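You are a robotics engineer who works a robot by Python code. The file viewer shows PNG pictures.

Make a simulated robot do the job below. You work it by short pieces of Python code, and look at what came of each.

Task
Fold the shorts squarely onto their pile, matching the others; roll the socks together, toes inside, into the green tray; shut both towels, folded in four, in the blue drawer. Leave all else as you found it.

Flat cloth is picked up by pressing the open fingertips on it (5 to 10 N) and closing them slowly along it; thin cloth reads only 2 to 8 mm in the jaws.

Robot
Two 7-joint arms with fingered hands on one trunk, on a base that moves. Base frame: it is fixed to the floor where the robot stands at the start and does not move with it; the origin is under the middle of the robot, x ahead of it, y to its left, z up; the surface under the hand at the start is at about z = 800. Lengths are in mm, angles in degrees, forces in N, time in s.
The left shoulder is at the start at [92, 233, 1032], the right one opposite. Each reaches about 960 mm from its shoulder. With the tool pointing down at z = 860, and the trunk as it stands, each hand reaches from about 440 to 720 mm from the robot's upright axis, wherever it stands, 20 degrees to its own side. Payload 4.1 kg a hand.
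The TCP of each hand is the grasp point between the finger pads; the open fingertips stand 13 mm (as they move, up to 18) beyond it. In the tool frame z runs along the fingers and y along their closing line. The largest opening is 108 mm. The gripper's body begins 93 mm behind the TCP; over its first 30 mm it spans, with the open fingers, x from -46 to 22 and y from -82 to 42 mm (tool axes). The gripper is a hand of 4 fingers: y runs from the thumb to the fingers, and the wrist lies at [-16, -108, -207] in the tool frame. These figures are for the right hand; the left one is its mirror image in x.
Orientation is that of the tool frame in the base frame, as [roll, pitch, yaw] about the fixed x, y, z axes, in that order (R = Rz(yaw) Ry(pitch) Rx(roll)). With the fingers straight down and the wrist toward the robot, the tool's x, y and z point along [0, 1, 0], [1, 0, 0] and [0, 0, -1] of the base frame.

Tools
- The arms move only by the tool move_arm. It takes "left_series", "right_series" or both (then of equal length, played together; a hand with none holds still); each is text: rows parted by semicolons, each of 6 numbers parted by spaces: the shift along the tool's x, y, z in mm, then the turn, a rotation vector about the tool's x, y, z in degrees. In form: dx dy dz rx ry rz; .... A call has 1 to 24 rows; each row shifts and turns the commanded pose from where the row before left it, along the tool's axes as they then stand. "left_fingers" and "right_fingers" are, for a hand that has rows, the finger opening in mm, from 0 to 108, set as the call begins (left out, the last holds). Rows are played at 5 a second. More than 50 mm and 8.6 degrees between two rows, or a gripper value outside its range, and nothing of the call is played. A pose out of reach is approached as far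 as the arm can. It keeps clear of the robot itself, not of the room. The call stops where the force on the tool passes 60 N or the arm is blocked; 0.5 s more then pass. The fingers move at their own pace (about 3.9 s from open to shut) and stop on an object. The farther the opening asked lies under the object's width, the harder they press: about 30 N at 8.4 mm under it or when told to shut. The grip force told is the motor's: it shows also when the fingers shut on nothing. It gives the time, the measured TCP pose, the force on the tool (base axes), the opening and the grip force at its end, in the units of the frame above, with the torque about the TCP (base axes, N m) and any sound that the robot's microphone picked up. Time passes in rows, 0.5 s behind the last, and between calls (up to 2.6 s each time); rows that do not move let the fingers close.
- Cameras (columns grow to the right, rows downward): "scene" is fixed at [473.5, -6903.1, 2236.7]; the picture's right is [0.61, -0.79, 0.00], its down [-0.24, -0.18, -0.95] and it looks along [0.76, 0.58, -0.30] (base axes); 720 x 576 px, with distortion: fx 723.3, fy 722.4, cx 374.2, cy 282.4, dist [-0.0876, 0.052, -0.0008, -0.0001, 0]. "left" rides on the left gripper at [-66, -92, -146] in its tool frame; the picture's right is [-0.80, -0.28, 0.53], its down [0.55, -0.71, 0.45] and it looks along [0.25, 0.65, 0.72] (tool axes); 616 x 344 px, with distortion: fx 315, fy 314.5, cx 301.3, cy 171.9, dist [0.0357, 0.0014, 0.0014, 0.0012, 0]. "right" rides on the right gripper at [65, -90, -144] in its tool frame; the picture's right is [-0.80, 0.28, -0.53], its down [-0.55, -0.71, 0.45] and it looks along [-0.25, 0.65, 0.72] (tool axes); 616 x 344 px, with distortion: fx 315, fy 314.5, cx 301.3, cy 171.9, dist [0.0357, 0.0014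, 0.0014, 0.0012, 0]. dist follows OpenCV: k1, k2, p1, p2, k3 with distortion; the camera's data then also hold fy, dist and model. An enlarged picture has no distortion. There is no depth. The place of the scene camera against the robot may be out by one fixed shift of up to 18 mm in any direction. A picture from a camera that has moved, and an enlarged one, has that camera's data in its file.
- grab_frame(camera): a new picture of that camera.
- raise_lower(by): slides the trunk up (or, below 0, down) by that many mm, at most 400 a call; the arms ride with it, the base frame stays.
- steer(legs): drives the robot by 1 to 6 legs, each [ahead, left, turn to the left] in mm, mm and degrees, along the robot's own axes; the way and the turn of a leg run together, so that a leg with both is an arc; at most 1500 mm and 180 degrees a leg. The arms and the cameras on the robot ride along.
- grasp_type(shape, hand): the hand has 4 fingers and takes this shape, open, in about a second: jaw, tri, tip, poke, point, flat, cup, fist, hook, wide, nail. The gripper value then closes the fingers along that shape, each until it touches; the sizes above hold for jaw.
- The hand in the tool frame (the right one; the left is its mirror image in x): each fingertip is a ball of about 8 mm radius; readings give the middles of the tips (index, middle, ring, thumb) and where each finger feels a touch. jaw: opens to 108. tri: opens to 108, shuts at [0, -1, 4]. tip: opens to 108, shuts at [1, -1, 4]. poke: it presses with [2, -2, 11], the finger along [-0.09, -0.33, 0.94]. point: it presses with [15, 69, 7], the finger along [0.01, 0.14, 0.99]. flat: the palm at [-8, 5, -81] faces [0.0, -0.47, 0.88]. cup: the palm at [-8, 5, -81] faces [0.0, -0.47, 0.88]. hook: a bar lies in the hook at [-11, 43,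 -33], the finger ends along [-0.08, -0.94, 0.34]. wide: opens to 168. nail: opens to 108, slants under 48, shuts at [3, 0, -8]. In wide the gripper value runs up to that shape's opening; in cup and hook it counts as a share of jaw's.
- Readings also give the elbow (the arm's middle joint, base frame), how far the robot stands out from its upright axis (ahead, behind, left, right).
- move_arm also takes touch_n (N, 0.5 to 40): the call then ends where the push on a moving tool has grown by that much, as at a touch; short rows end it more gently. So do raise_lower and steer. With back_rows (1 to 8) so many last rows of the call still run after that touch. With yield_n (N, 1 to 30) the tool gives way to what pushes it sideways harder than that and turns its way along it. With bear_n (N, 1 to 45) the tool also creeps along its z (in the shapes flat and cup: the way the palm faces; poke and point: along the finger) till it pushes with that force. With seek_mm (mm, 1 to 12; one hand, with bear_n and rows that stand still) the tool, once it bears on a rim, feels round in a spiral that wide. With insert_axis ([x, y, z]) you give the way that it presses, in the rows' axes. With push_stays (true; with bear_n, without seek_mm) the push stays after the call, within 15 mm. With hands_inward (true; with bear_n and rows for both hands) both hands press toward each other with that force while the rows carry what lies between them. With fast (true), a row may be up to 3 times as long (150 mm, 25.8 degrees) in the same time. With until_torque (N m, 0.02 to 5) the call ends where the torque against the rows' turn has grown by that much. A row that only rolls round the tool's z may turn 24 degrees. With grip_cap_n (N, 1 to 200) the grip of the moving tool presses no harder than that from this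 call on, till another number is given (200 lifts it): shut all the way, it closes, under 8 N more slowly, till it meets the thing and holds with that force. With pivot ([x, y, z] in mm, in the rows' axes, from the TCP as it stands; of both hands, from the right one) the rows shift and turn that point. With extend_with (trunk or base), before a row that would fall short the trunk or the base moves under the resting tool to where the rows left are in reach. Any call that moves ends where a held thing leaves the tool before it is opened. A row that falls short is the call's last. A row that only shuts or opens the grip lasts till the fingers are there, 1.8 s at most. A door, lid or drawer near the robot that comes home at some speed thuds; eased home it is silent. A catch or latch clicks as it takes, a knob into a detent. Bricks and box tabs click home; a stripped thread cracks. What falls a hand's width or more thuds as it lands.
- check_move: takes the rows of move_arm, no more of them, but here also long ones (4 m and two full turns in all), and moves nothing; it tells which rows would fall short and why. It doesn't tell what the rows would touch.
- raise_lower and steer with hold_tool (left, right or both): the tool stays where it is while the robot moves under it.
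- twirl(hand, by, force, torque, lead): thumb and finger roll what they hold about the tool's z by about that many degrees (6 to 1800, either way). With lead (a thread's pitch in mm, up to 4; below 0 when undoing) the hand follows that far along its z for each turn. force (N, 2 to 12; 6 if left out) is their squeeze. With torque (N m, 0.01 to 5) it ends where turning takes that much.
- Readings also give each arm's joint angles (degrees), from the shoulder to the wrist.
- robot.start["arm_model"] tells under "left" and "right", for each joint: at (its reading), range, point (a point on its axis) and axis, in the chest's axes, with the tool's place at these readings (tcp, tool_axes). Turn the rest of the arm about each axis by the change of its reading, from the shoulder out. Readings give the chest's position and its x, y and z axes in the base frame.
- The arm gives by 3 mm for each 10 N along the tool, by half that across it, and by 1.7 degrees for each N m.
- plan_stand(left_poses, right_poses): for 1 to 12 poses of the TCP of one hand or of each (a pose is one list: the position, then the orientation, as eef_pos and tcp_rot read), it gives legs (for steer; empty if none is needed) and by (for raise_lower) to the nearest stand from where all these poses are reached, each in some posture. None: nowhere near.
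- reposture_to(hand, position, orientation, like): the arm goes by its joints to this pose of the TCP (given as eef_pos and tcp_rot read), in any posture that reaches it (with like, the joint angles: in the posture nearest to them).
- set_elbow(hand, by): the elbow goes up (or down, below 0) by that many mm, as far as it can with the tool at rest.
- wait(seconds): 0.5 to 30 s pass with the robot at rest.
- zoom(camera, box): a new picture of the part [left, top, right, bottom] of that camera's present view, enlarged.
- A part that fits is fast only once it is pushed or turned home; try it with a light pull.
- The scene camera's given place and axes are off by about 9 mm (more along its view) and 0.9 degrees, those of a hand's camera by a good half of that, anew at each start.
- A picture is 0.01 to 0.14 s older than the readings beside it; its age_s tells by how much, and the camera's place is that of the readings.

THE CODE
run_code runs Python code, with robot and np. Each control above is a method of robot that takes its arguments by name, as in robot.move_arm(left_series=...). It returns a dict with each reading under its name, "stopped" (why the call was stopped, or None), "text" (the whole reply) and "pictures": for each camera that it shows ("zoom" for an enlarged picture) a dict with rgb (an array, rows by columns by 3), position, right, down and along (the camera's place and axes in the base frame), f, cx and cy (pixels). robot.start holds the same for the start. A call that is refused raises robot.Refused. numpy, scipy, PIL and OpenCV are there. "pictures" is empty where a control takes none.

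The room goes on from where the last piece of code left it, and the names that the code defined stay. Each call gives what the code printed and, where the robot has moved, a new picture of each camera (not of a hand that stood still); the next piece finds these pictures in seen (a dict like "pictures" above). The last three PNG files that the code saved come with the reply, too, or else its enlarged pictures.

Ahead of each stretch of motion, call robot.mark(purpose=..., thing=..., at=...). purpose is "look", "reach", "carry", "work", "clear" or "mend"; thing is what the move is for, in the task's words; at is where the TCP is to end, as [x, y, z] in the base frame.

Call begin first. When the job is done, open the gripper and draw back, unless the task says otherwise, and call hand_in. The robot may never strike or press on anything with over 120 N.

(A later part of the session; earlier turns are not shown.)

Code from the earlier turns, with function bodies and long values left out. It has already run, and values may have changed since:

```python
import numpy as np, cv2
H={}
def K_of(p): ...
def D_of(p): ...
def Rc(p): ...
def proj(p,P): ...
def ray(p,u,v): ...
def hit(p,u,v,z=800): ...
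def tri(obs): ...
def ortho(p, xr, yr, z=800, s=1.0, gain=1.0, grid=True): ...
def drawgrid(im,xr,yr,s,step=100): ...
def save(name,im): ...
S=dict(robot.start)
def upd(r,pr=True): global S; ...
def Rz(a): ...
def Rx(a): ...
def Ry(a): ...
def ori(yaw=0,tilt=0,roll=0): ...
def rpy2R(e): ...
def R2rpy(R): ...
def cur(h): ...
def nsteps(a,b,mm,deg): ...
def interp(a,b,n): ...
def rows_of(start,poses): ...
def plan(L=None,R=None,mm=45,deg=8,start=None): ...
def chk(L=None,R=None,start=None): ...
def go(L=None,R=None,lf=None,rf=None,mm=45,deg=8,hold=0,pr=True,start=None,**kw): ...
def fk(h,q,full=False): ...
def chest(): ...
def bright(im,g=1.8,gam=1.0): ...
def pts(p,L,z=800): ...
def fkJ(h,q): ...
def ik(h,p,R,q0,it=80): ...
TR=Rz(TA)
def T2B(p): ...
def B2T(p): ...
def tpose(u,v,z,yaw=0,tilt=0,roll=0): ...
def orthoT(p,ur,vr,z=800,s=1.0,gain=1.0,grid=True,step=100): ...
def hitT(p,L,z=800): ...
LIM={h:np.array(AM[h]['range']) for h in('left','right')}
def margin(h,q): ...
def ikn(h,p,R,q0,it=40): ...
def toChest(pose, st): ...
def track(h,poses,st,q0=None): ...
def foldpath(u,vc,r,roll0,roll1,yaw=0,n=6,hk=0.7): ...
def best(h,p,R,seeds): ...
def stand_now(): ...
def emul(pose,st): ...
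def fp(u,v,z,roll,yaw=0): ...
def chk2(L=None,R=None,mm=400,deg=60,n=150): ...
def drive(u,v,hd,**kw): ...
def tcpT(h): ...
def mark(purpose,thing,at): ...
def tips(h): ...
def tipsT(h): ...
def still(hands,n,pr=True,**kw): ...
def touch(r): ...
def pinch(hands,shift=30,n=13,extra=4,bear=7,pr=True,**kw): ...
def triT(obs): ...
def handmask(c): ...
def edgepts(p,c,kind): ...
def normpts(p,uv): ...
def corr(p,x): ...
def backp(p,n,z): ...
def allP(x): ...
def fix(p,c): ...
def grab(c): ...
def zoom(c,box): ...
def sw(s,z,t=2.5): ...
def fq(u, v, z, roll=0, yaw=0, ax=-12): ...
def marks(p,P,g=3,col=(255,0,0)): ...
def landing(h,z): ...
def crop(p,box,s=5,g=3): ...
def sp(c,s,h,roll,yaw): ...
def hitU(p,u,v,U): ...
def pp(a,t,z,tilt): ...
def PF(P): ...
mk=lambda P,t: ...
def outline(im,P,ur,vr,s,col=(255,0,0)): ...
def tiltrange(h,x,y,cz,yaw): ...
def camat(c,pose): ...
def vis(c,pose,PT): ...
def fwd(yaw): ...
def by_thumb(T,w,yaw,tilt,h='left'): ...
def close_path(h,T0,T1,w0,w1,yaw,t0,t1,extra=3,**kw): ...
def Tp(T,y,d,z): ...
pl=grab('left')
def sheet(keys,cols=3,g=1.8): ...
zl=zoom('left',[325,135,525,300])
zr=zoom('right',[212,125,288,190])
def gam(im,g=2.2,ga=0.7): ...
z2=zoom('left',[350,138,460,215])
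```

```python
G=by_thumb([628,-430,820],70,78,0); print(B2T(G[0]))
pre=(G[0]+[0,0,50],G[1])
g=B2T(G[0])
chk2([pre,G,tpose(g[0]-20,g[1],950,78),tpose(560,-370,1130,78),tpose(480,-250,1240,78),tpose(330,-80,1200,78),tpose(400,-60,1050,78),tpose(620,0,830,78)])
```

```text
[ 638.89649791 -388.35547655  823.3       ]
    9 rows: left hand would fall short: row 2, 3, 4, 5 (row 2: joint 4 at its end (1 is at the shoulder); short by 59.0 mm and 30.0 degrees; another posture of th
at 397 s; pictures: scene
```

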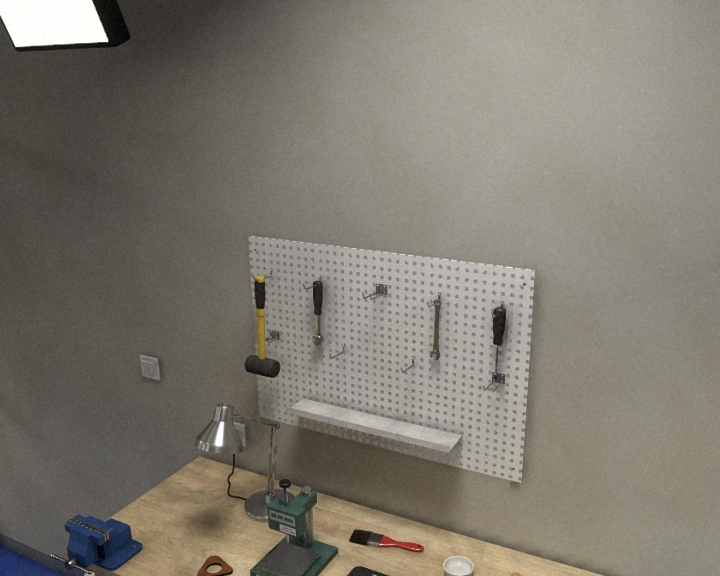

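```python
r=chk2([pre,G],n=600)
print(S['stands out'],S['chest position'],S['trunk travel left (down, up)'])
qL=np.array(S['left_joint angles'])
def marg(h,pose,st,seeds=None):
    p,R=toChest(pose,st)
    b=best(h,p,R,seeds or [np.array(S[h+'_joint angles'])])
    return b
print(marg('left',cur('left'),stand_now())[:2])
for st in [(-180,-204,-17.7,1220),(-180,-204,-17.7,1120),(-180,-204,-30,1220),(-180,-204,-30,1120),(-150,-204,-30,1120),(-180,-204,-40,1150),(-180,-300,-25,1150)]:
    b=marg('left',G,st); print(st,b[0],None if b[1] is None else b[1].round(0))
```

```text
3 rows: left hand would fall short: row 2, 3 (row 2: joint 4 at its end (1 is at the shoulder); short by 59.0 mm and 30.0 degrees; no clear posture reaches the last pose from here; it does with the base 200.0 mm ahead and 0.0 to the left; with extend_with the robot looks for a place from which the rows are in reach)
[840.0, 290.0, 400.0, 680.0] [50.2, -234.1, 1220.4] [-727.0, 213.0]
(np.float64(46.630815965855035), array([  93.67867979,   34.40602425,  -97.40650022,   51.15011959,
        -85.81615083,   68.36918403, -117.94822434]))
(-180, -204, -17.7, 1220) -1 None
(-180, -204, -17.7, 1120) -1 None
(-180, -204, -30, 1220) -1 None
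(-180, -204, -30, 1120) -1 None
(-150, -204, -30, 1120) -1 None
(-180, -204, -40, 1150) 13.327772131587489 [  82.   29. -111.   15.  -85.   94.  -61.]
(-180, -300, -25, 1150) 1.0313250641543927 [  83.   14. -110.    3.  -89.   92.  -71.]
at 397 s; pictures: scene
```

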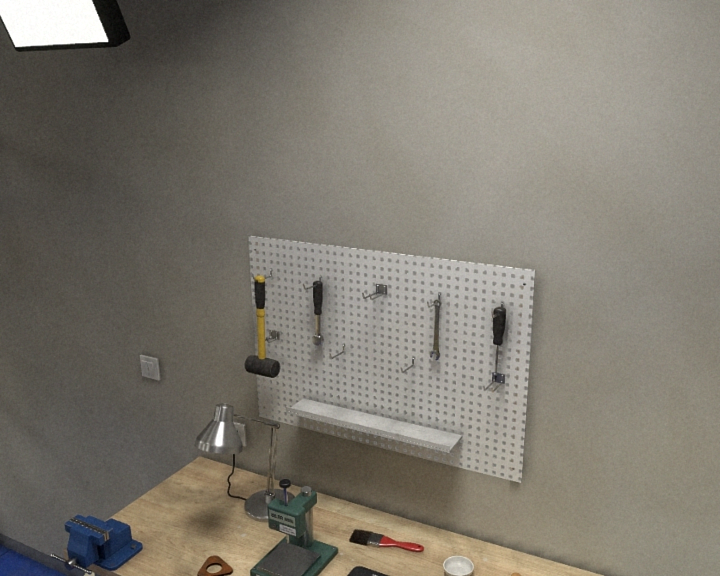

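```python
for st in [(-180,-204,-42,1220),(-180,-204,-48,1220),(-180,-250,-38,1220),(-180,-250,-44,1220),(-180,-280,-38,1220),(-180,-250,-38,1120),(-190,-280,-42,1220),(-190,-280,-42,1150)]:
    o=[]
    for P in [G,tpose(620,-385,1000,78),tpose(560,-350,1230,78)]:
        b=marg('left',P,st); o.append((round(b[0]),None if b[1] is None else b[1].round(0).astype(int).tolist()))
    print(st,o)
save('a.png',np.vstack([cv2.resize(bright(H[k]['rgb'],1.5,0.7),None,fx=1.8,fy=1.8,interpolation=cv2.INTER_CUBIC) for k in ['r3','r19']]))
save('b.png',sheet(['r0','r1','r2','l0','l1','l2','l3','r4','l4']))
```

```text
(-180, -204, -42, 1220) [(1, [76, 25, -146, 7, -50, 88, -64]), (15, [94, 44, -113, 40, -83, 100, -52]), (1, [119, 55, -121, 55, -77, 114, -53])]
(-180, -204, -48, 1220) [(24, [75, 41, -111, 26, -84, 88, -53]), (17, [94, 55, -114, 49, -83, 98, -48]), (4, [125, 62, -132, 62, -73, 111, -51])]
(-180, -250, -38, 1220) [(15, [76, 29, -110, 17, -87, 88, -59]), (17, [95, 44, -113, 44, -84, 98, -52]), (1, [119, 56, -118, 59, -79, 114, -54])]
(-180, -250, -44, 1220) [(29, [76, 42, -111, 32, -86, 86, -52]), (18, [95, 55, -114, 53, -84, 97, -48]), (5, [125, 63, -130, 65, -74, 110, -52])]
(-180, -280, -38, 1220) [(26, [77, 36, -111, 28, -87, 86, -55]), (18, [95, 49, -114, 51, -85, 97, -50]), (2, [120, 60, -118, 64, -80, 113, -53])]
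(-180, -250, -38, 1120) [(21, [87, 38, -112, 32, -86, 94, -55]), (10, [103, 46, -115, 43, -83, 105, -57]), (1, [132, 48, -140, 46, -65, 114, -69])]
(-190, -280, -42, 1220) [(30, [76, 42, -111, 32, -87, 85, -53]), (19, [95, 55, -114, 53, -85, 96, -50]), (6, [125, 63, -130, 65, -76, 109, -54])]
(-190, -280, -42, 1150) [(26, [83, 48, -113, 41, -86, 89, -52]), (14, [101, 57, -115, 53, -84, 101, -53]), (1, [131, 61, -133, 57, -75, 114, -62])]
at 397 s; pictures: a.png, b.png
```

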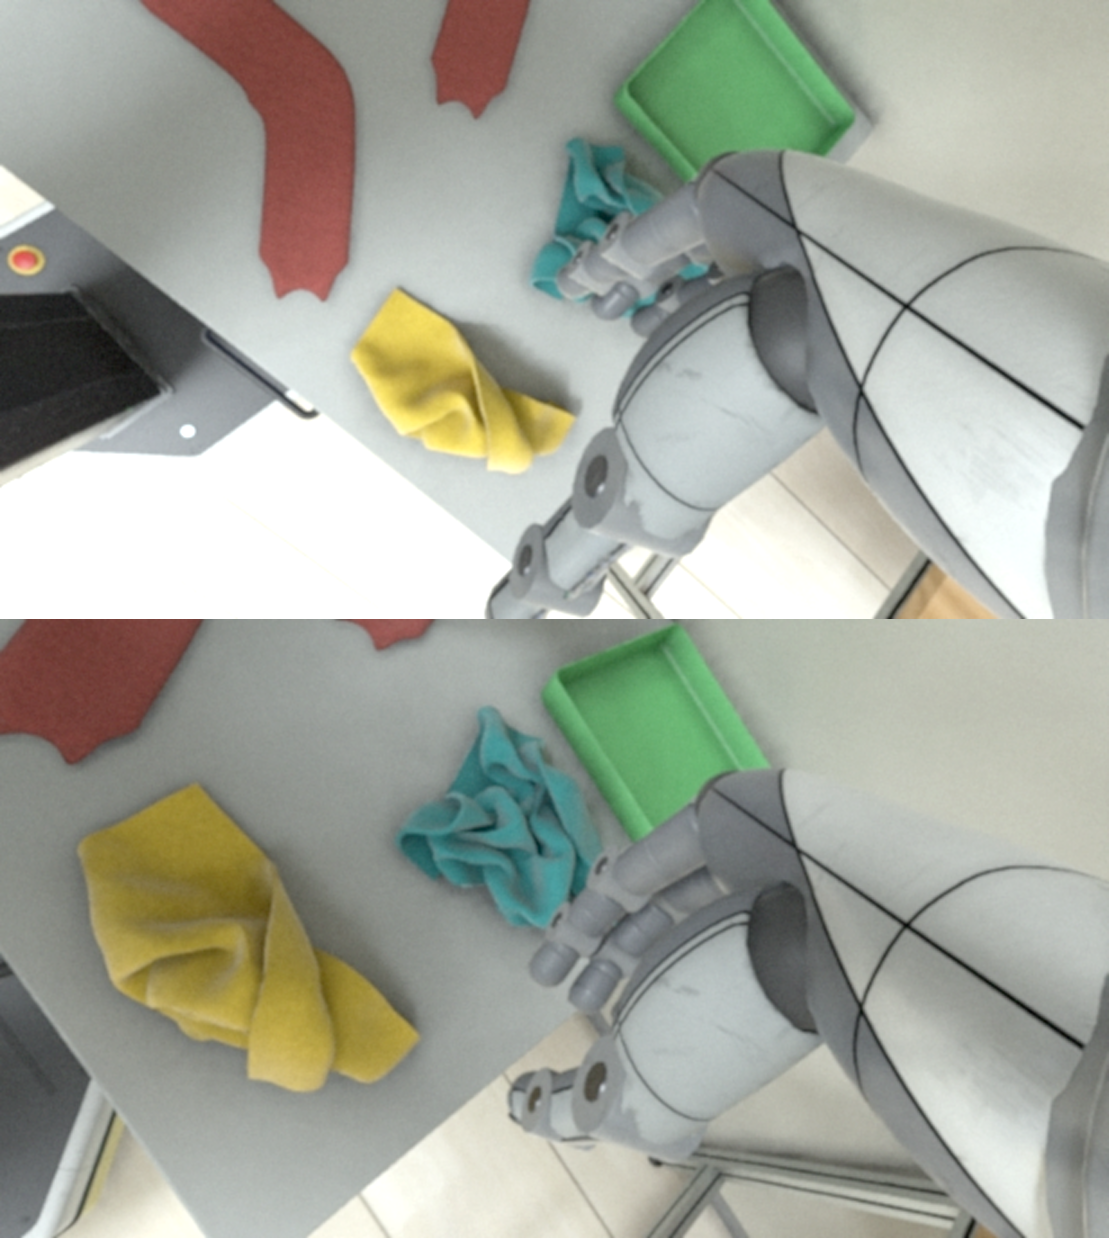

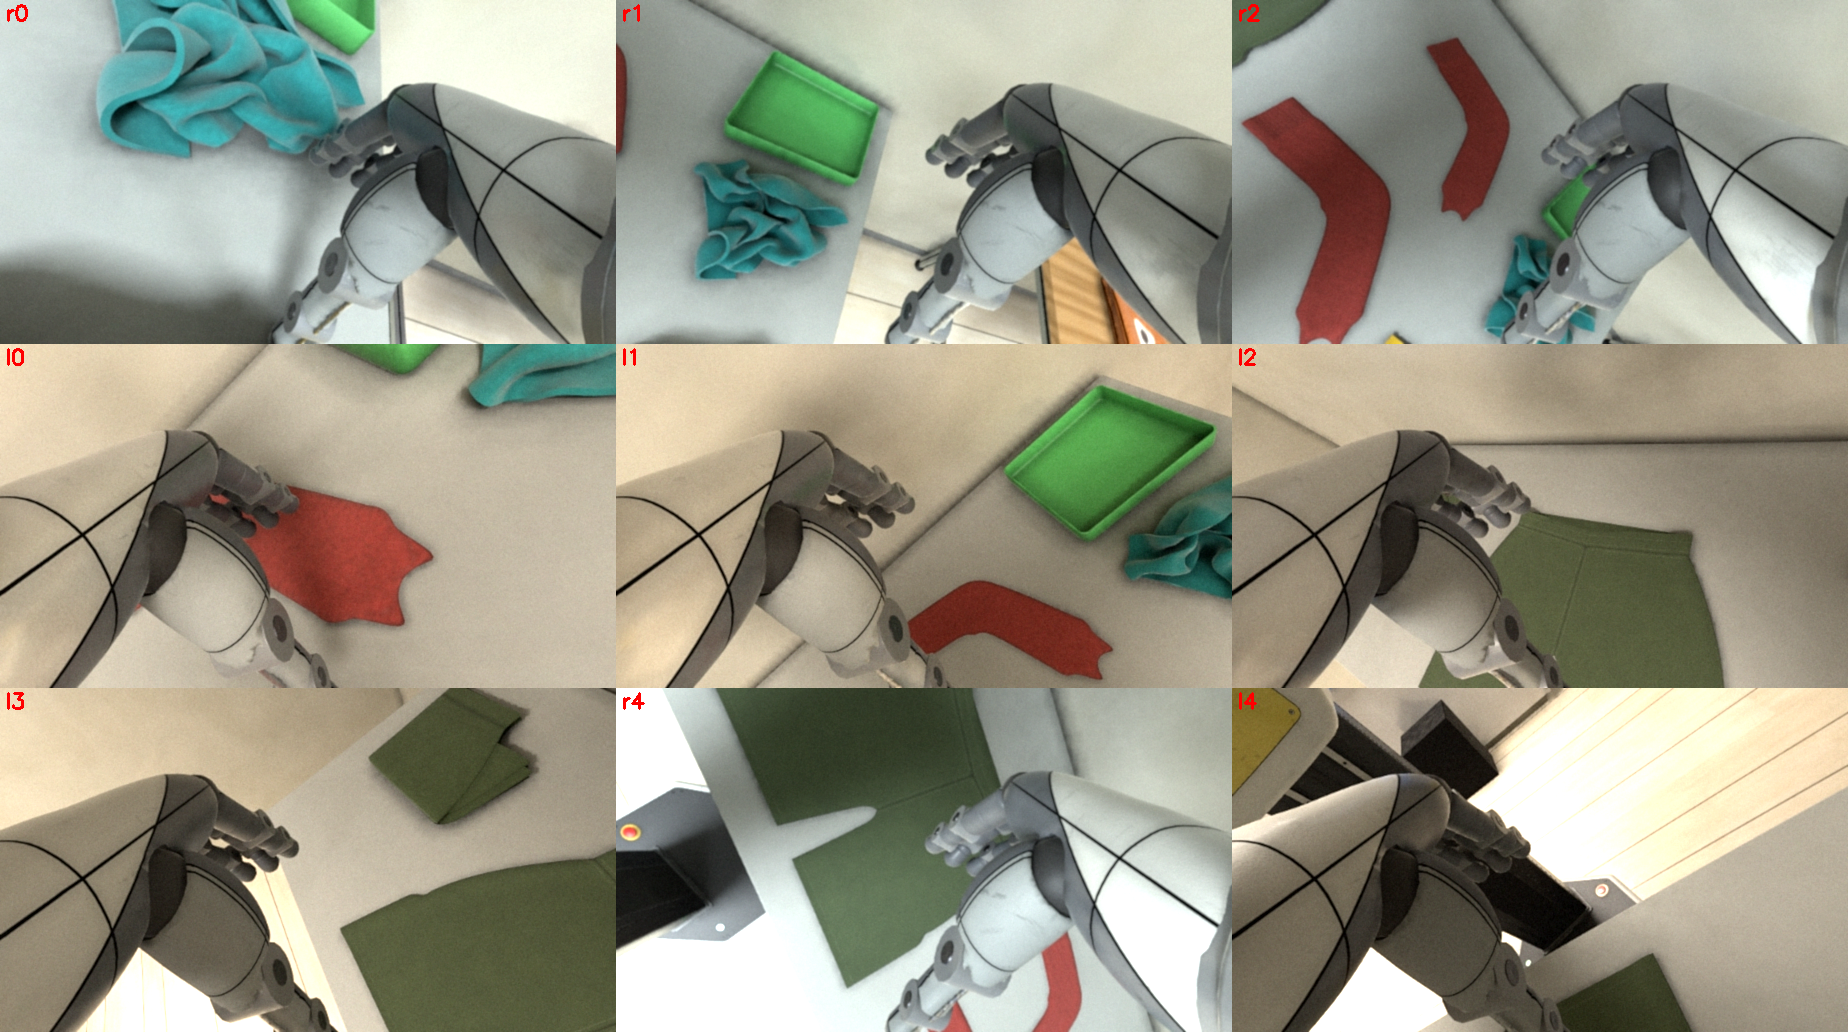

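```python
def flip_poses(F,yaw,L=55,t=20,d=30):
    F=np.array(F,float); sf=2*L+0.57*t-d
    K=[(d,822,40,-12),(d,824,0,-30),(d+25,865,0,45),(sf,822,0,45),(sf+30,822,40,22)]
    return [by_thumb(Tp(F,yaw,s,z),w,yaw,tl) for s,z,w,tl in K]
def chain(h,P,st,q0):
    ms=[];q=q0
    for pose in P:
        p,R=toChest(pose,st); q1,e,_=ikn(h,p,R,q,40)
        if e<3: q=q1; ms.append(margin(h,q))
        else: ms.append(-e)
    return np.array(ms)
def roll_poses(P0,y0):
    F=np.array(P0,float); P=[]
    for yaw,L,t in [(y0,55,20),(y0-15,60,26),(y0-42,66,34),(y0-55,72,42)]:
        P+=flip_poses(F,yaw,L,t); F=F-(L+0.57*t)*fwd(yaw)
    return P
import time; t0=time.time()
res=[]
# shoulder-relative search: stand fixed, layout varies
st=(-300,-200,0,1220)
for y0 in (55,70,85):
  for pu in (330,400,470):
    for pv in (-50,70,190):
        m=chain('left',roll_poses((pu,pv),y0),st,qL); res.append((m.min(),y0,pu,pv,m.reshape(4,5).min(1).round(0)))
for r_ in sorted(res,key=lambda x:-x[0])[:12]: print(r_)
print(time.time()-t0)
```

```text
(np.float64(5.504376685320949), 70, 470, 70, array([17., 13., 10.,  6.]))
(np.float64(4.413119349320823), 85, 400, 190, array([11., 10.,  9.,  4.]))
(np.float64(3.273432488601628), 85, 330, 190, array([7., 8., 5., 3.]))
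(np.float64(3.017945197086381), 85, 400, 70, array([3., 8., 9., 6.]))
(np.float64(1.15853457767615), 70, 400, 70, array([10., 10.,  8.,  1.]))
(np.float64(1.1265660356537381), 55, 470, -50, array([17., 13.,  9.,  1.]))
(np.float64(1.041773413443721), 85, 330, 70, array([4., 6., 7., 1.]))
(np.float64(-5.484978425405288), 70, 400, -50, array([ 8.,  7.,  7., -5.]))
(np.float64(-7.953660366707845), 70, 470, 190, array([18., 15., 10., -8.]))
(np.float64(-16.17396128279869), 85, 470, 190, array([-16.,  15.,  13.,   7.]))
(np.float64(-27.526757511599552), 70, 470, -50, array([-28.,   7.,  11.,   6.]))
(np.float64(-33.945733029827885), 85, 330, -50, array([ -8.,   1.,   1., -34.]))
1.7155065536499023
at 397 s; pictures: none, as the robot has not moved
```

```python
mark('mend','socks',pre[0])
r=drive(-180,-215,-47,hold_tool='left')
print(tcpT('left'),tcpT('right'),S['left_joint angles'])
r=chk2([pre,G],n=300)
if 'every row is in reach' in r['text']:
    go([pre],lf=70,grip_cap_n=200)
    p=grab('left'); H['c2_l1']=p
    save('a.png',cv2.resize(marks(p,landing('left',810),2.2),None,fx=2,fy=2,interpolation=cv2.INTER_CUBIC))
    print(tipsT('left'))
```

```text
drive None [-178.3 -207.2  -46.9 1220.6]
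[ 579.7 -322.5  982.3] [ -82.8 -683.3 1070.3] [89.2, 84.0, -103.3, 85.5, -91.5, 65.1, -104.3]
    3 rows: every row is in reach
t 405.2 stopped None
  left [886.9, -261.4, 872.8] [180.0, 0.0, 178.9] F [0.4, -0.5, -0.6] w 70.6 gf 0.0 J [79.6, 46.2, -106.5, 36.4, -89.1, 91.8, -50.0]
  right [235.0, -687.0, 1070.0] [157.9, -0.1, 93.8] F [1.6, -0.6, 1.8] w 30.8 gf 0.1 J [94.8, 115.1, -109.9, 141.1, -95.4, 10.2, -173.2]
[[ 656.1 -350.6  867.6]
 [ 637.9 -346.5  867.8]
 [ 619.4 -342.4  873. ]
 [ 624.1 -431.6  869.5]]
at 405 s; pictures: scene, right, left, a.png
```

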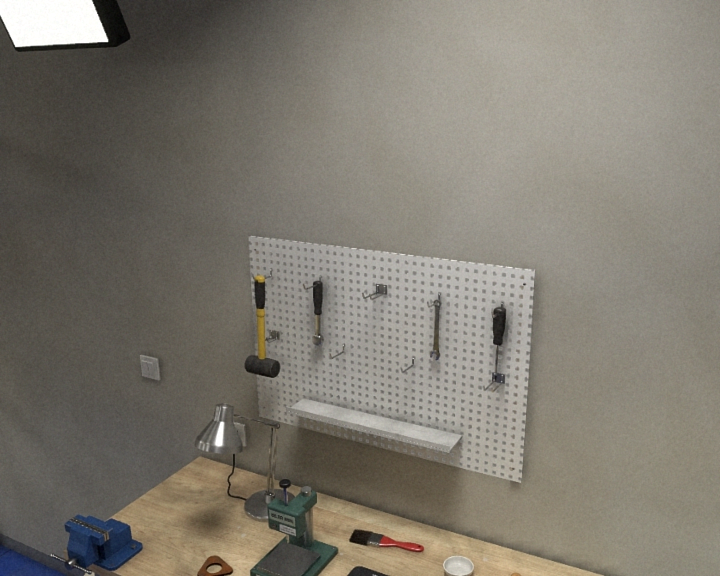

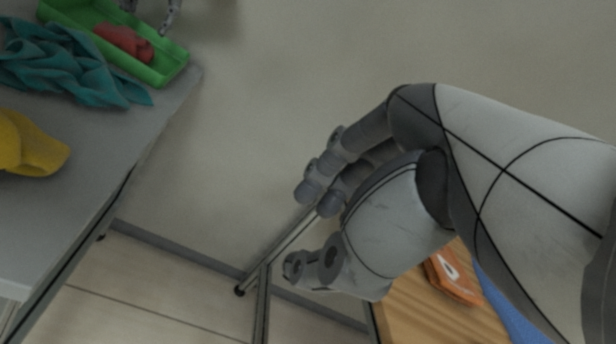

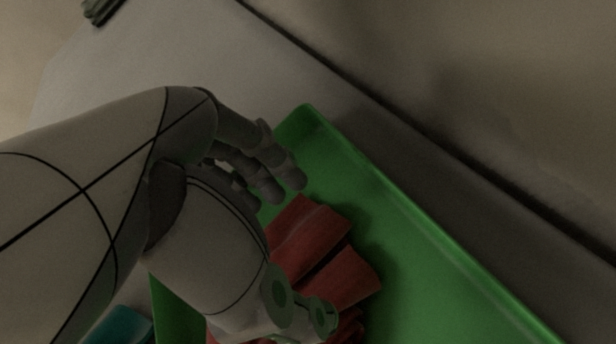

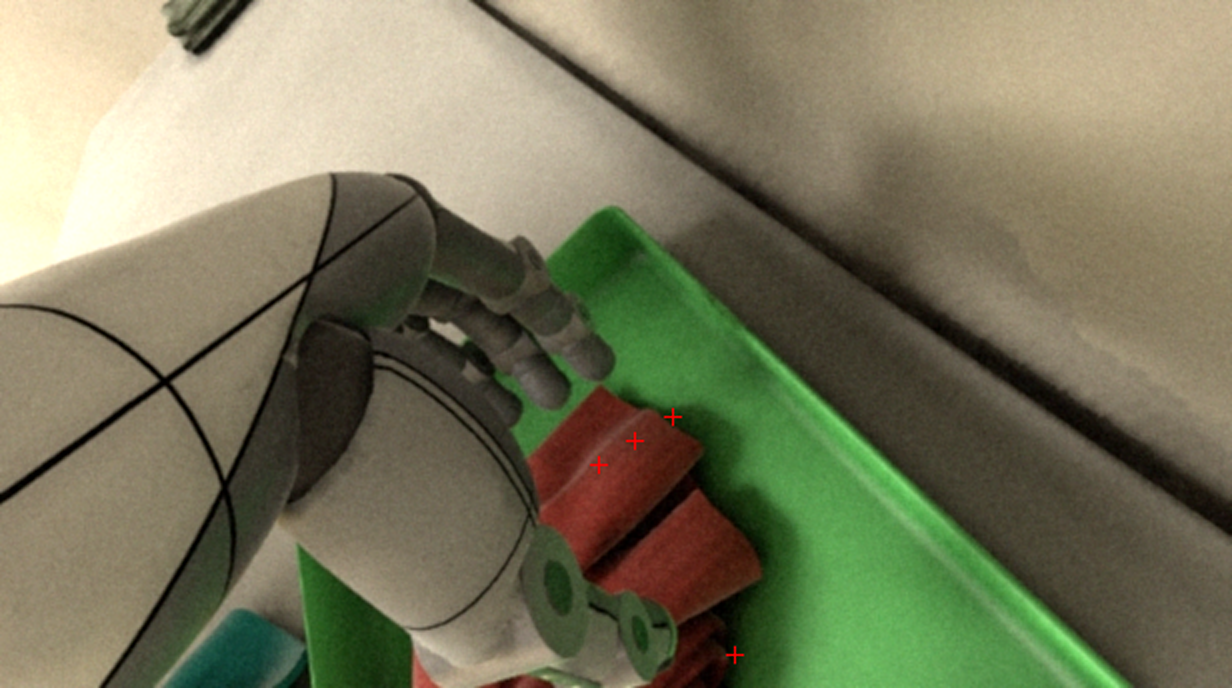

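```python
mark('mend','socks',T2B([641,-389,818]))
go([tpose(641,-389,826,78)],mm=25,pr=False)
still(['left'],6,bear_n=6); print(tipsT('left'),S.get('left_touch'))
pinch(['left'],shift=10,n=13,extra=4,bear=6)
print(tipsT('left'))
c=tcpT('left')
go([tpose(c[0]-12,c[1],870,78)],mm=15,hold=0)
p=grab('left'); save('a.png',cv2.resize(bright(p['rgb'],2.5,0.8),None,fx=2,fy=2,interpolation=cv2.INTER_CUBIC))
z=zoom('right',[70,0,200,90]); save('b.png',bright(z['rgb'],2.2,0.8))
```

```text
t 407.6 stopped None
  left [889.6, -259.4, 818.8] [179.6, 0.0, 179.0] F [0.7, -1.1, 5.2] w 70.6 gf 0.1 J [74.2, 40.4, -106.1, 26.4, -89.2, 88.4, -53.2]
  right [234.2, -687.5, 1069.9] [157.8, -0.1, 93.8] F [1.4, -1.0, -0.7] w 30.8 gf 0.0 J [94.8, 115.1, -109.9, 141.0, -95.5, 10.2, -173.2]
[[ 659.  -349.1  813.9]
 [ 641.  -346.4  815.1]
 [ 622.3 -341.   819.3]
 [ 627.2 -430.2  815.2]] [[-8.4, 35.6, 13.1], None, None, None]
t 414.3 stopped None
  left [889.7, -269.8, 817.4] [179.8, 0.0, 179.0] F [0.3, -0.5, 6.4] w 0.0 gf 30.2 J [73.9, 38.3, -105.9, 23.1, -89.0, 88.7, -54.4]
  right [234.2, -687.5, 1070.0] [157.8, -0.1, 93.8] F [1.1, -1.4, 0.0] w 30.8 gf 0.1 J [94.8, 115.0, -109.9, 141.0, -95.4, 10.2, -173.2]
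[[ 649.7 -396.8  812.9]
 [ 631.9 -389.3  814.6]
 [ 613.3 -392.5  816.3]
 [ 637.7 -410.2  813.5]]
t 415.6 stopped None
  left [877.7, -272.0, 867.2] [179.9, 0.1, 178.9] F [0.9, -1.8, -1.9] w 0.0 gf 30.1 J [79.4, 45.6, -106.0, 37.8, -89.4, 92.0, -47.9]
  right [234.7, -687.0, 1070.1] [157.9, -0.1, 93.8] F [1.2, -1.1, 0.6] w 30.8 gf 0.1 J [94.8, 115.1, -109.9, 141.1, -95.4, 10.2, -173.3]
at 416 s; pictures: scene, left, a.png, b.png
```

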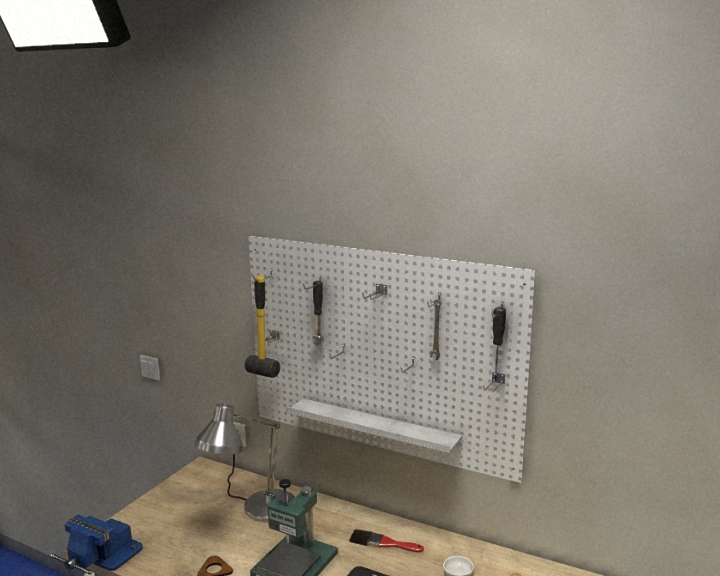

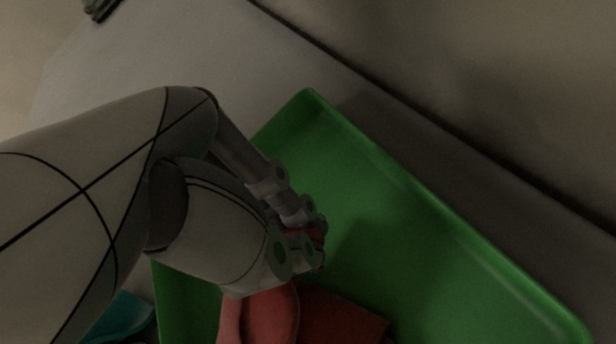

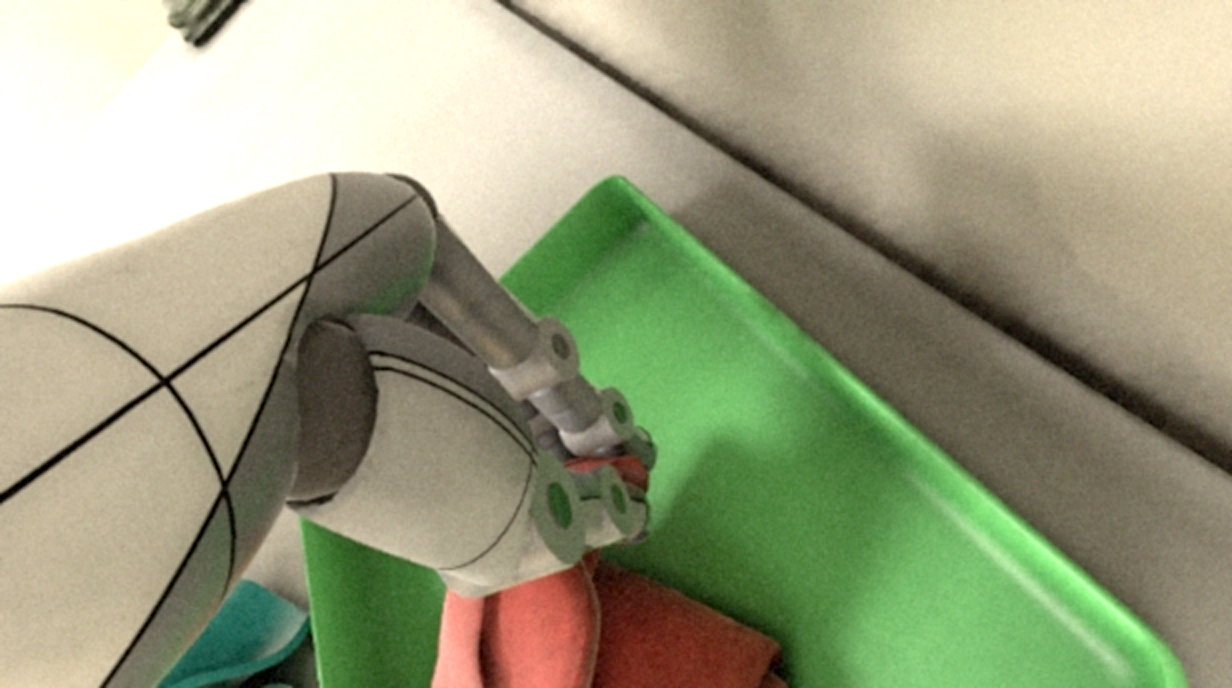

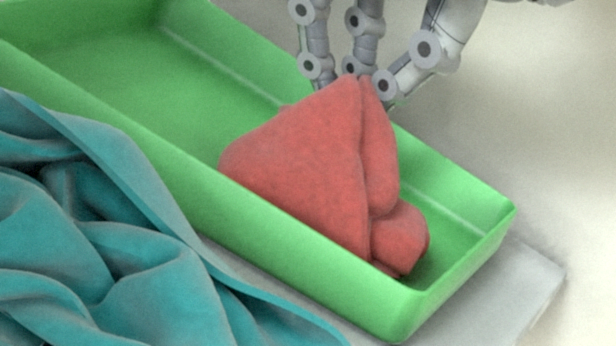

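```python
st=stand_now()
for (u,v,z) in [(580,-390,1000),(560,-380,1130),(550,-370,1270)]:
    o=[]
    for yaw,tl,ro in [(78,0,0),(78,0,20),(78,0,-20),(78,-15,20),(78,-15,-20),(60,0,20),(60,0,-20),(45,0,0)]:
        P=tpose(u,v,z,yaw,tl,ro); b=marg('left',P,st); o.append(((yaw,tl,ro),round(b[0])))
    print(z,o)
print((TR.T@tpose(0,0,0,78,0,20)[1][:,2]).round(2))
```

```text
1000 [((78, 0, 0), 14), ((78, 0, 20), 7), ((78, 0, -20), 21), ((78, -15, 20), 11), ((78, -15, -20), 30), ((60, 0, 20), 9), ((60, 0, -20), 28), ((45, 0, 0), 26)]
1130 [((78, 0, 0), 6), ((78, 0, 20), 1), ((78, 0, -20), 12), ((78, -15, 20), 4), ((78, -15, -20), 19), ((60, 0, 20), 4), ((60, 0, -20), 18), ((45, 0, 0), 16)]
1270 [((78, 0, 0), 3), ((78, 0, 20), -1), ((78, 0, -20), 6), ((78, -15, 20), -1), ((78, -15, -20), 7), ((60, 0, 20), -1), ((60, 0, -20), 8), ((45, 0, 0), 6)]
[-0.33  0.07 -0.94]
at 416 s; pictures: none, as the robot has not moved
```

```python
W=[tpose(585,-392,950,76,-3,-6),tpose(565,-380,1100,70,-8,-18),tpose(555,-360,1265,62,-12,-28)]
r=chk2(W,mm=100,n=300)
if 'every row is in reach' in r['text']:
    mark('mend','socks',W[-1][0])
    go(W,mm=25)
    p=grab('right'); save('b.png',cv2.resize(bright(p['rgb'],1.8,0.8),None,fx=2,fy=2,interpolation=cv2.INTER_CUBIC))
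    p=grab('left'); save('a.png',cv2.resize(bright(p['rgb'],2.2,0.8),None,fx=2,fy=2,interpolation=cv2.INTER_CUBIC))
```

```text
5 rows: every row is in reach
t 420.0 stopped None
  left [800.1, -245.1, 1265.3] [-166.0, 27.1, 169.7] F [1.6, -1.6, 0.5] w 0.0 gf 30.0 J [118.1, 83.3, -97.4, 91.8, -97.9, 102.8, -35.5]
  right [235.4, -687.2, 1069.9] [157.9, -0.1, 93.8] F [0.4, -1.3, 0.7] w 30.8 gf 0.0 J [94.8, 114.9, -109.9, 140.9, -95.3, 10.2, -173.3]
at 422 s; pictures: scene, left, b.png, a.png
```

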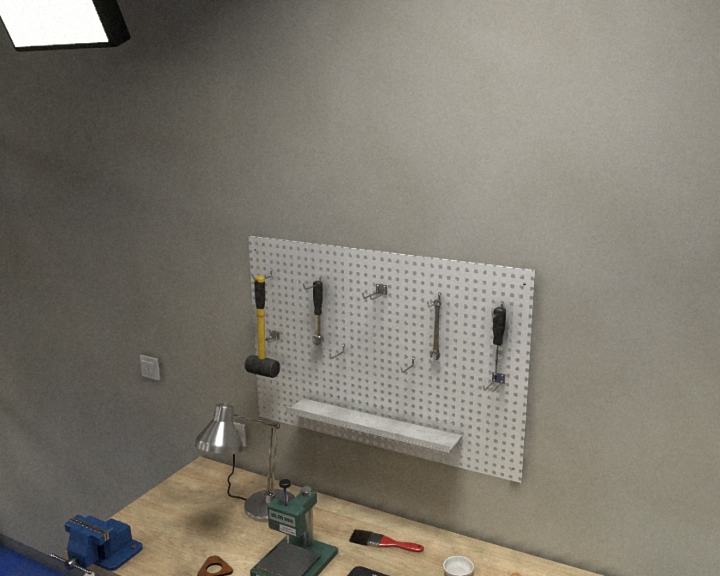

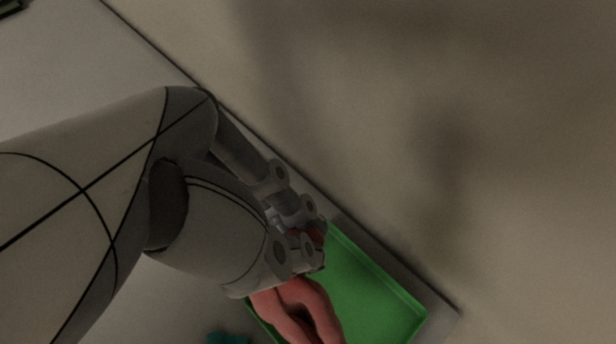

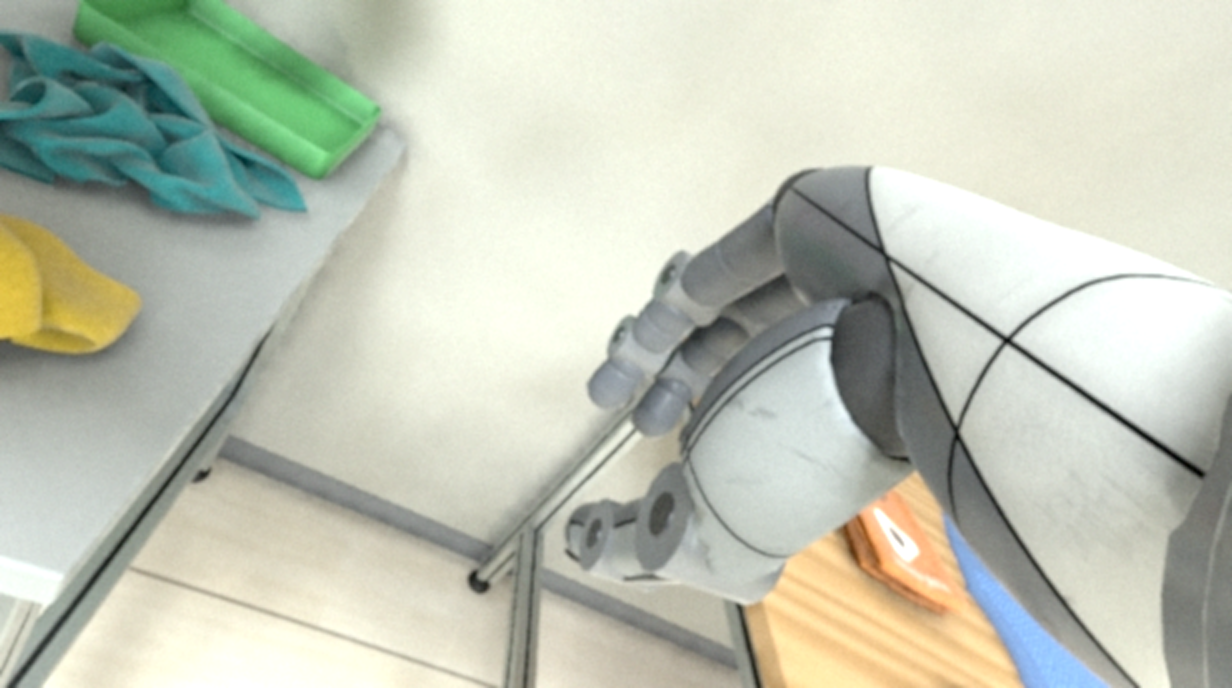

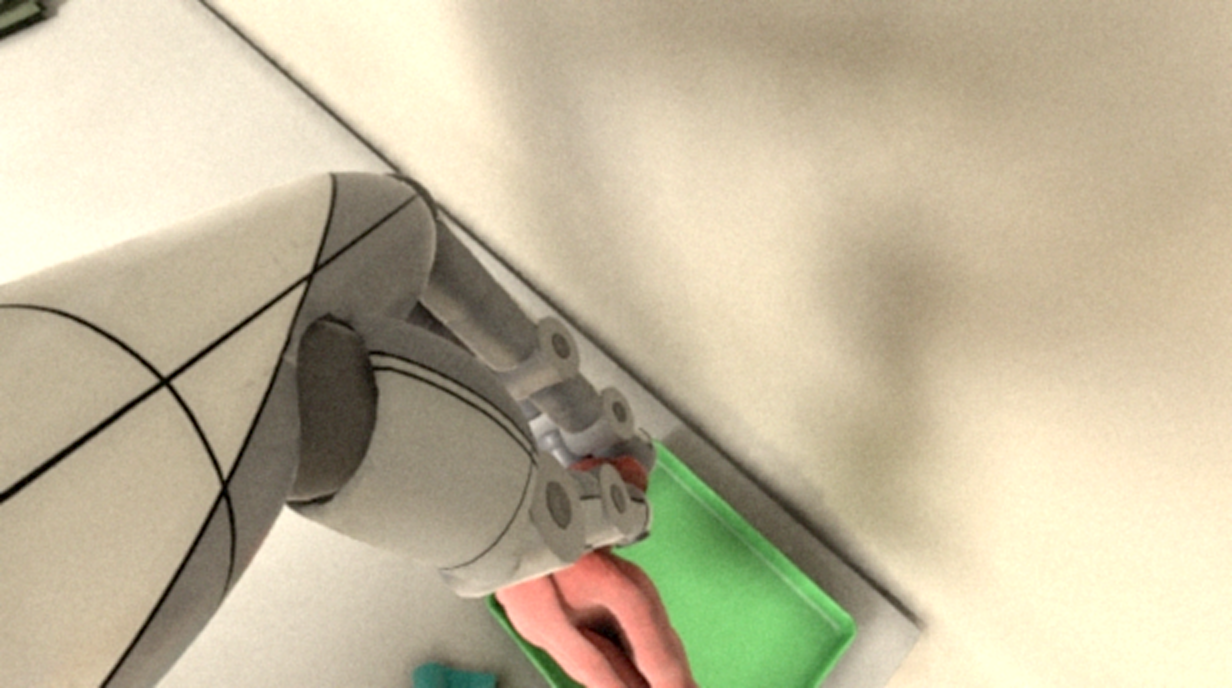

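```python
mark('mend','socks',T2B([420,300,1265]))
r=drive(-265,-12,-10)
print(tcpT('left'),tcpT('right'))
p=grab('right'); H['c2_r2']=p; save('b.png',cv2.resize(bright(p['rgb'],1.8,0.8),None,fx=2,fy=2,interpolation=cv2.INTER_CUBIC))
p=grab('left'); H['c2_l2']=p; save('a.png',cv2.resize(bright(p['rgb'],2.2,0.8),None,fx=2,fy=2,interpolation=cv2.INTER_CUBIC))
```

```text
drive None [-267.9  -18.4   -9.5 1220.3]
[ 409.5  309.7 1264.8] [  95.2 -335.  1069.9]
at 427 s; pictures: scene, right, left, b.png, a.png
```

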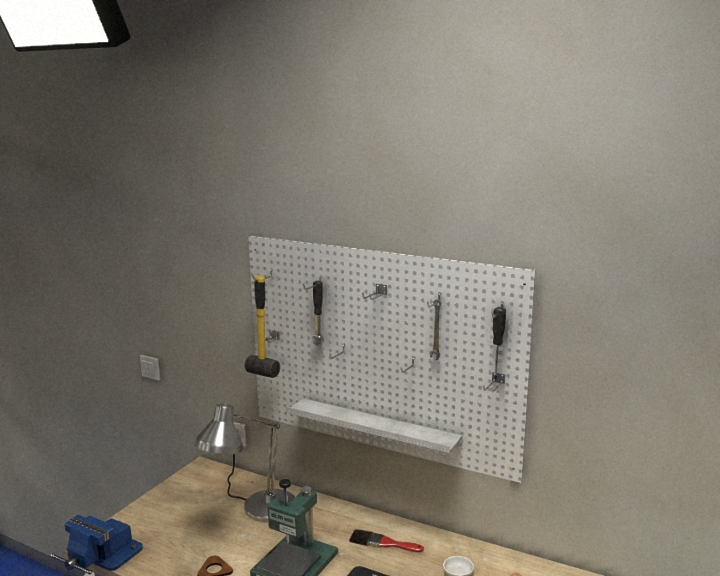

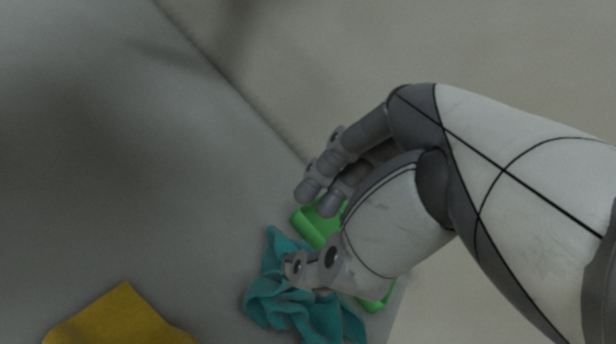

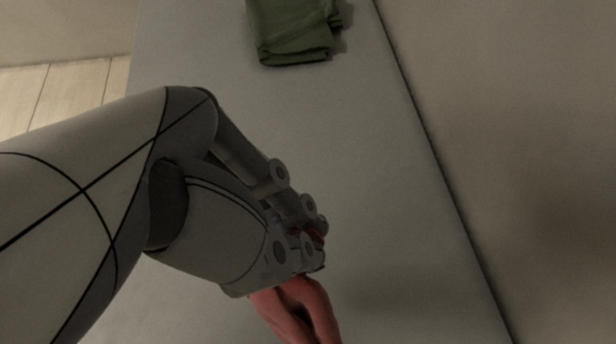

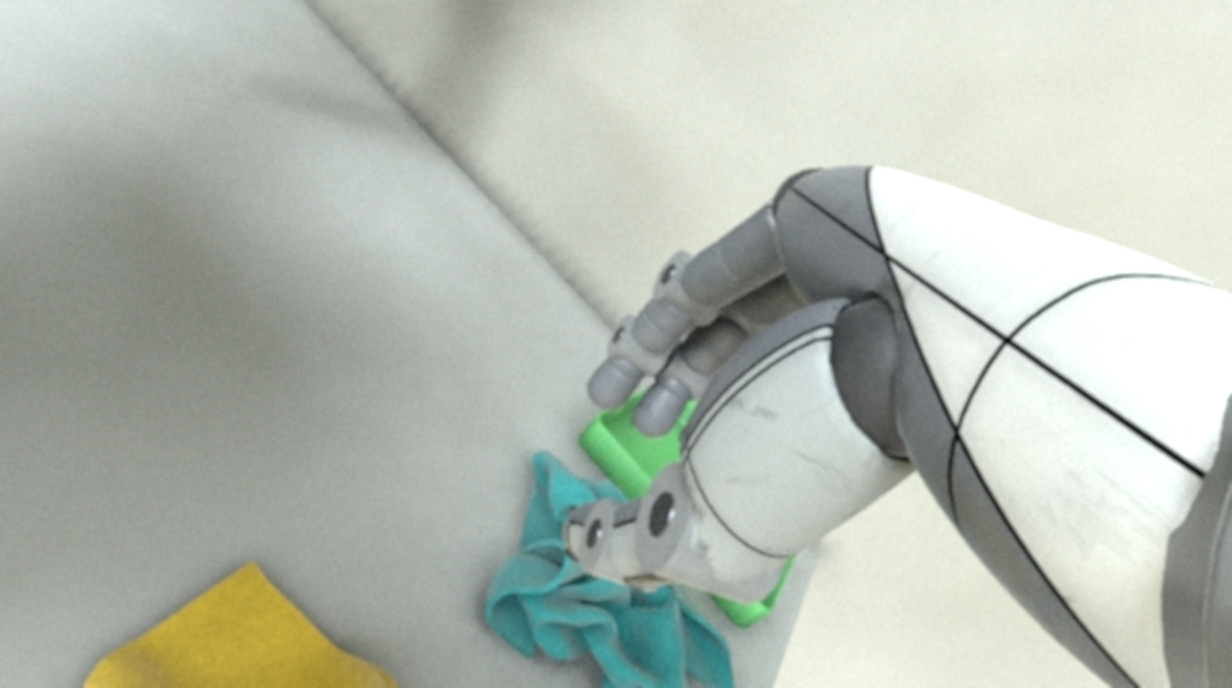

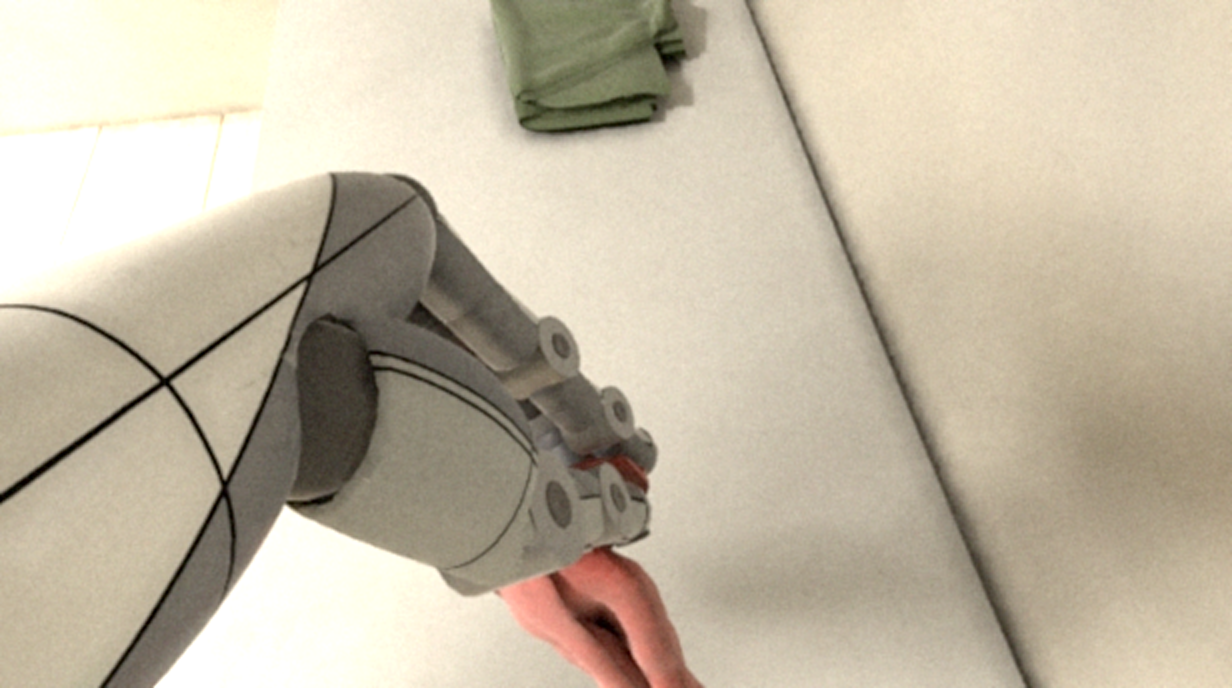

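```python
PT=[(540,120,810),(465,14,810),(256,-4,810),(330,130,810),(300,130,1000),(620,380,810)]
print(vis('right',cur('right'),PT))
st=stand_now(); qR=np.array(S['right_joint angles'])
out=[]
for u,v,z in [(130,-320,1070),(200,-330,1050),(260,-360,1040),(300,-380,1020)]:
  for yaw in (-30,-15,0):
    for tl in (-30,-15,0):
      for ro in (-45,-30,-15,15,30,45):
        P=tpose(u,v,z,yaw,tl,ro); V=vis('right',P,PT)
        n=sum(1 for a in V if a[2]=='')
        if n>=6:
            p,R=toChest(P,st); q,e,_=ikn('right',p,R,qR,60)
            if e<3: out.append((round(margin('right',q)),(u,v,z,yaw,tl,ro),V,B2T(camat('right',P)['position']).round(0)))
for o in sorted(out,key=lambda x:-x[0])[:10]: print(o)
```

```text
[(201, 99, ''), (205, 129, ''), (118, 140, ''), (117, 89, ''), (140, -7, 'X'), (167, 40, '')]
(14, (130, -320, 1070, 0, 0, 30), [(161, 85, ''), (187, 115, ''), (130, 194, ''), (90, 145, ''), (6, 54, ''), (86, 46, '')], array([  26., -337., 1235.]))
(12, (200, -330, 1050, 0, -15, 45), [(173, 92, ''), (201, 120, ''), (164, 220, ''), (124, 175, ''), (8, 126, ''), (103, 70, '')], array([ 139., -389., 1226.]))
(8, (200, -330, 1050, 0, 0, 45), [(181, 141, ''), (204, 166, ''), (149, 259, ''), (117, 213, ''), (19, 147, ''), (118, 119, '')], array([  96., -389., 1205.]))
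(7, (130, -320, 1070, 0, -15, 45), [(194, 76, ''), (222, 100, ''), (192, 188, ''), (151, 151, ''), (58, 97, ''), (125, 57, '')], array([  69., -379., 1246.]))
(4, (130, -320, 1070, 0, 0, 45), [(203, 129, ''), (227, 151, ''), (184, 230, ''), (149, 192, ''), (73, 127, ''), (141, 110, '')], array([  26., -379., 1225.]))
at 427 s; pictures: none, as the robot has not moved
```

```python
W=[tpose(320,140,1205,112,-8,-25)]
r=chk2(W+[tpose(400,205,1050,116,-4,-15),tpose(500,290,920,120,0,-5),tpose(600,375,830,125,0,0)],mm=100,n=400)
mark('mend','socks',W[-1][0])
r=chk2(W,mm=100,n=400)
if 'every row is in reach' in r['text']:
    go(W,mm=25)
    p=grab('right'); H['c2_r3']=p; save('b.png',cv2.resize(bright(p['rgb'],1.8,0.8),None,fx=2,fy=2,interpolation=cv2.INTER_CUBIC))
    p=grab('left'); save('a.png',cv2.resize(bright(p['rgb'],2.2,0.8),None,fx=2,fy=2,interpolation=cv2.INTER_CUBIC))
```

```text
9 rows: left hand would fall short: row 8, 9 (row 8: joint 4 at its end (1 is at the shoulder); short by 27.0 mm and 1.0 degrees; no clear posture reaches the last pose from here; it does with the base 200.0 mm ahead and 0.0 to the left; with extend_with the robot looks for a place from which the rows are in reach)
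    3 rows: every row is in reach
t 434.0 stopped None
  left [473.2, 198.4, 1205.7] [-171.1, 24.7, -143.4] F [2.8, -0.8, -1.8] w 0.0 gf 30.0 J [127.1, 59.9, -112.0, 101.4, -76.6, 104.0, 3.6]
  right [343.0, -311.5, 1069.9] [157.9, -0.2, 130.9] F [2.1, -0.3, 1.4] w 30.8 gf 0.0 J [94.8, 115.0, -109.9, 141.0, -95.4, 10.2, -173.3]
at 436 s; pictures: scene, left, b.png, a.png
```

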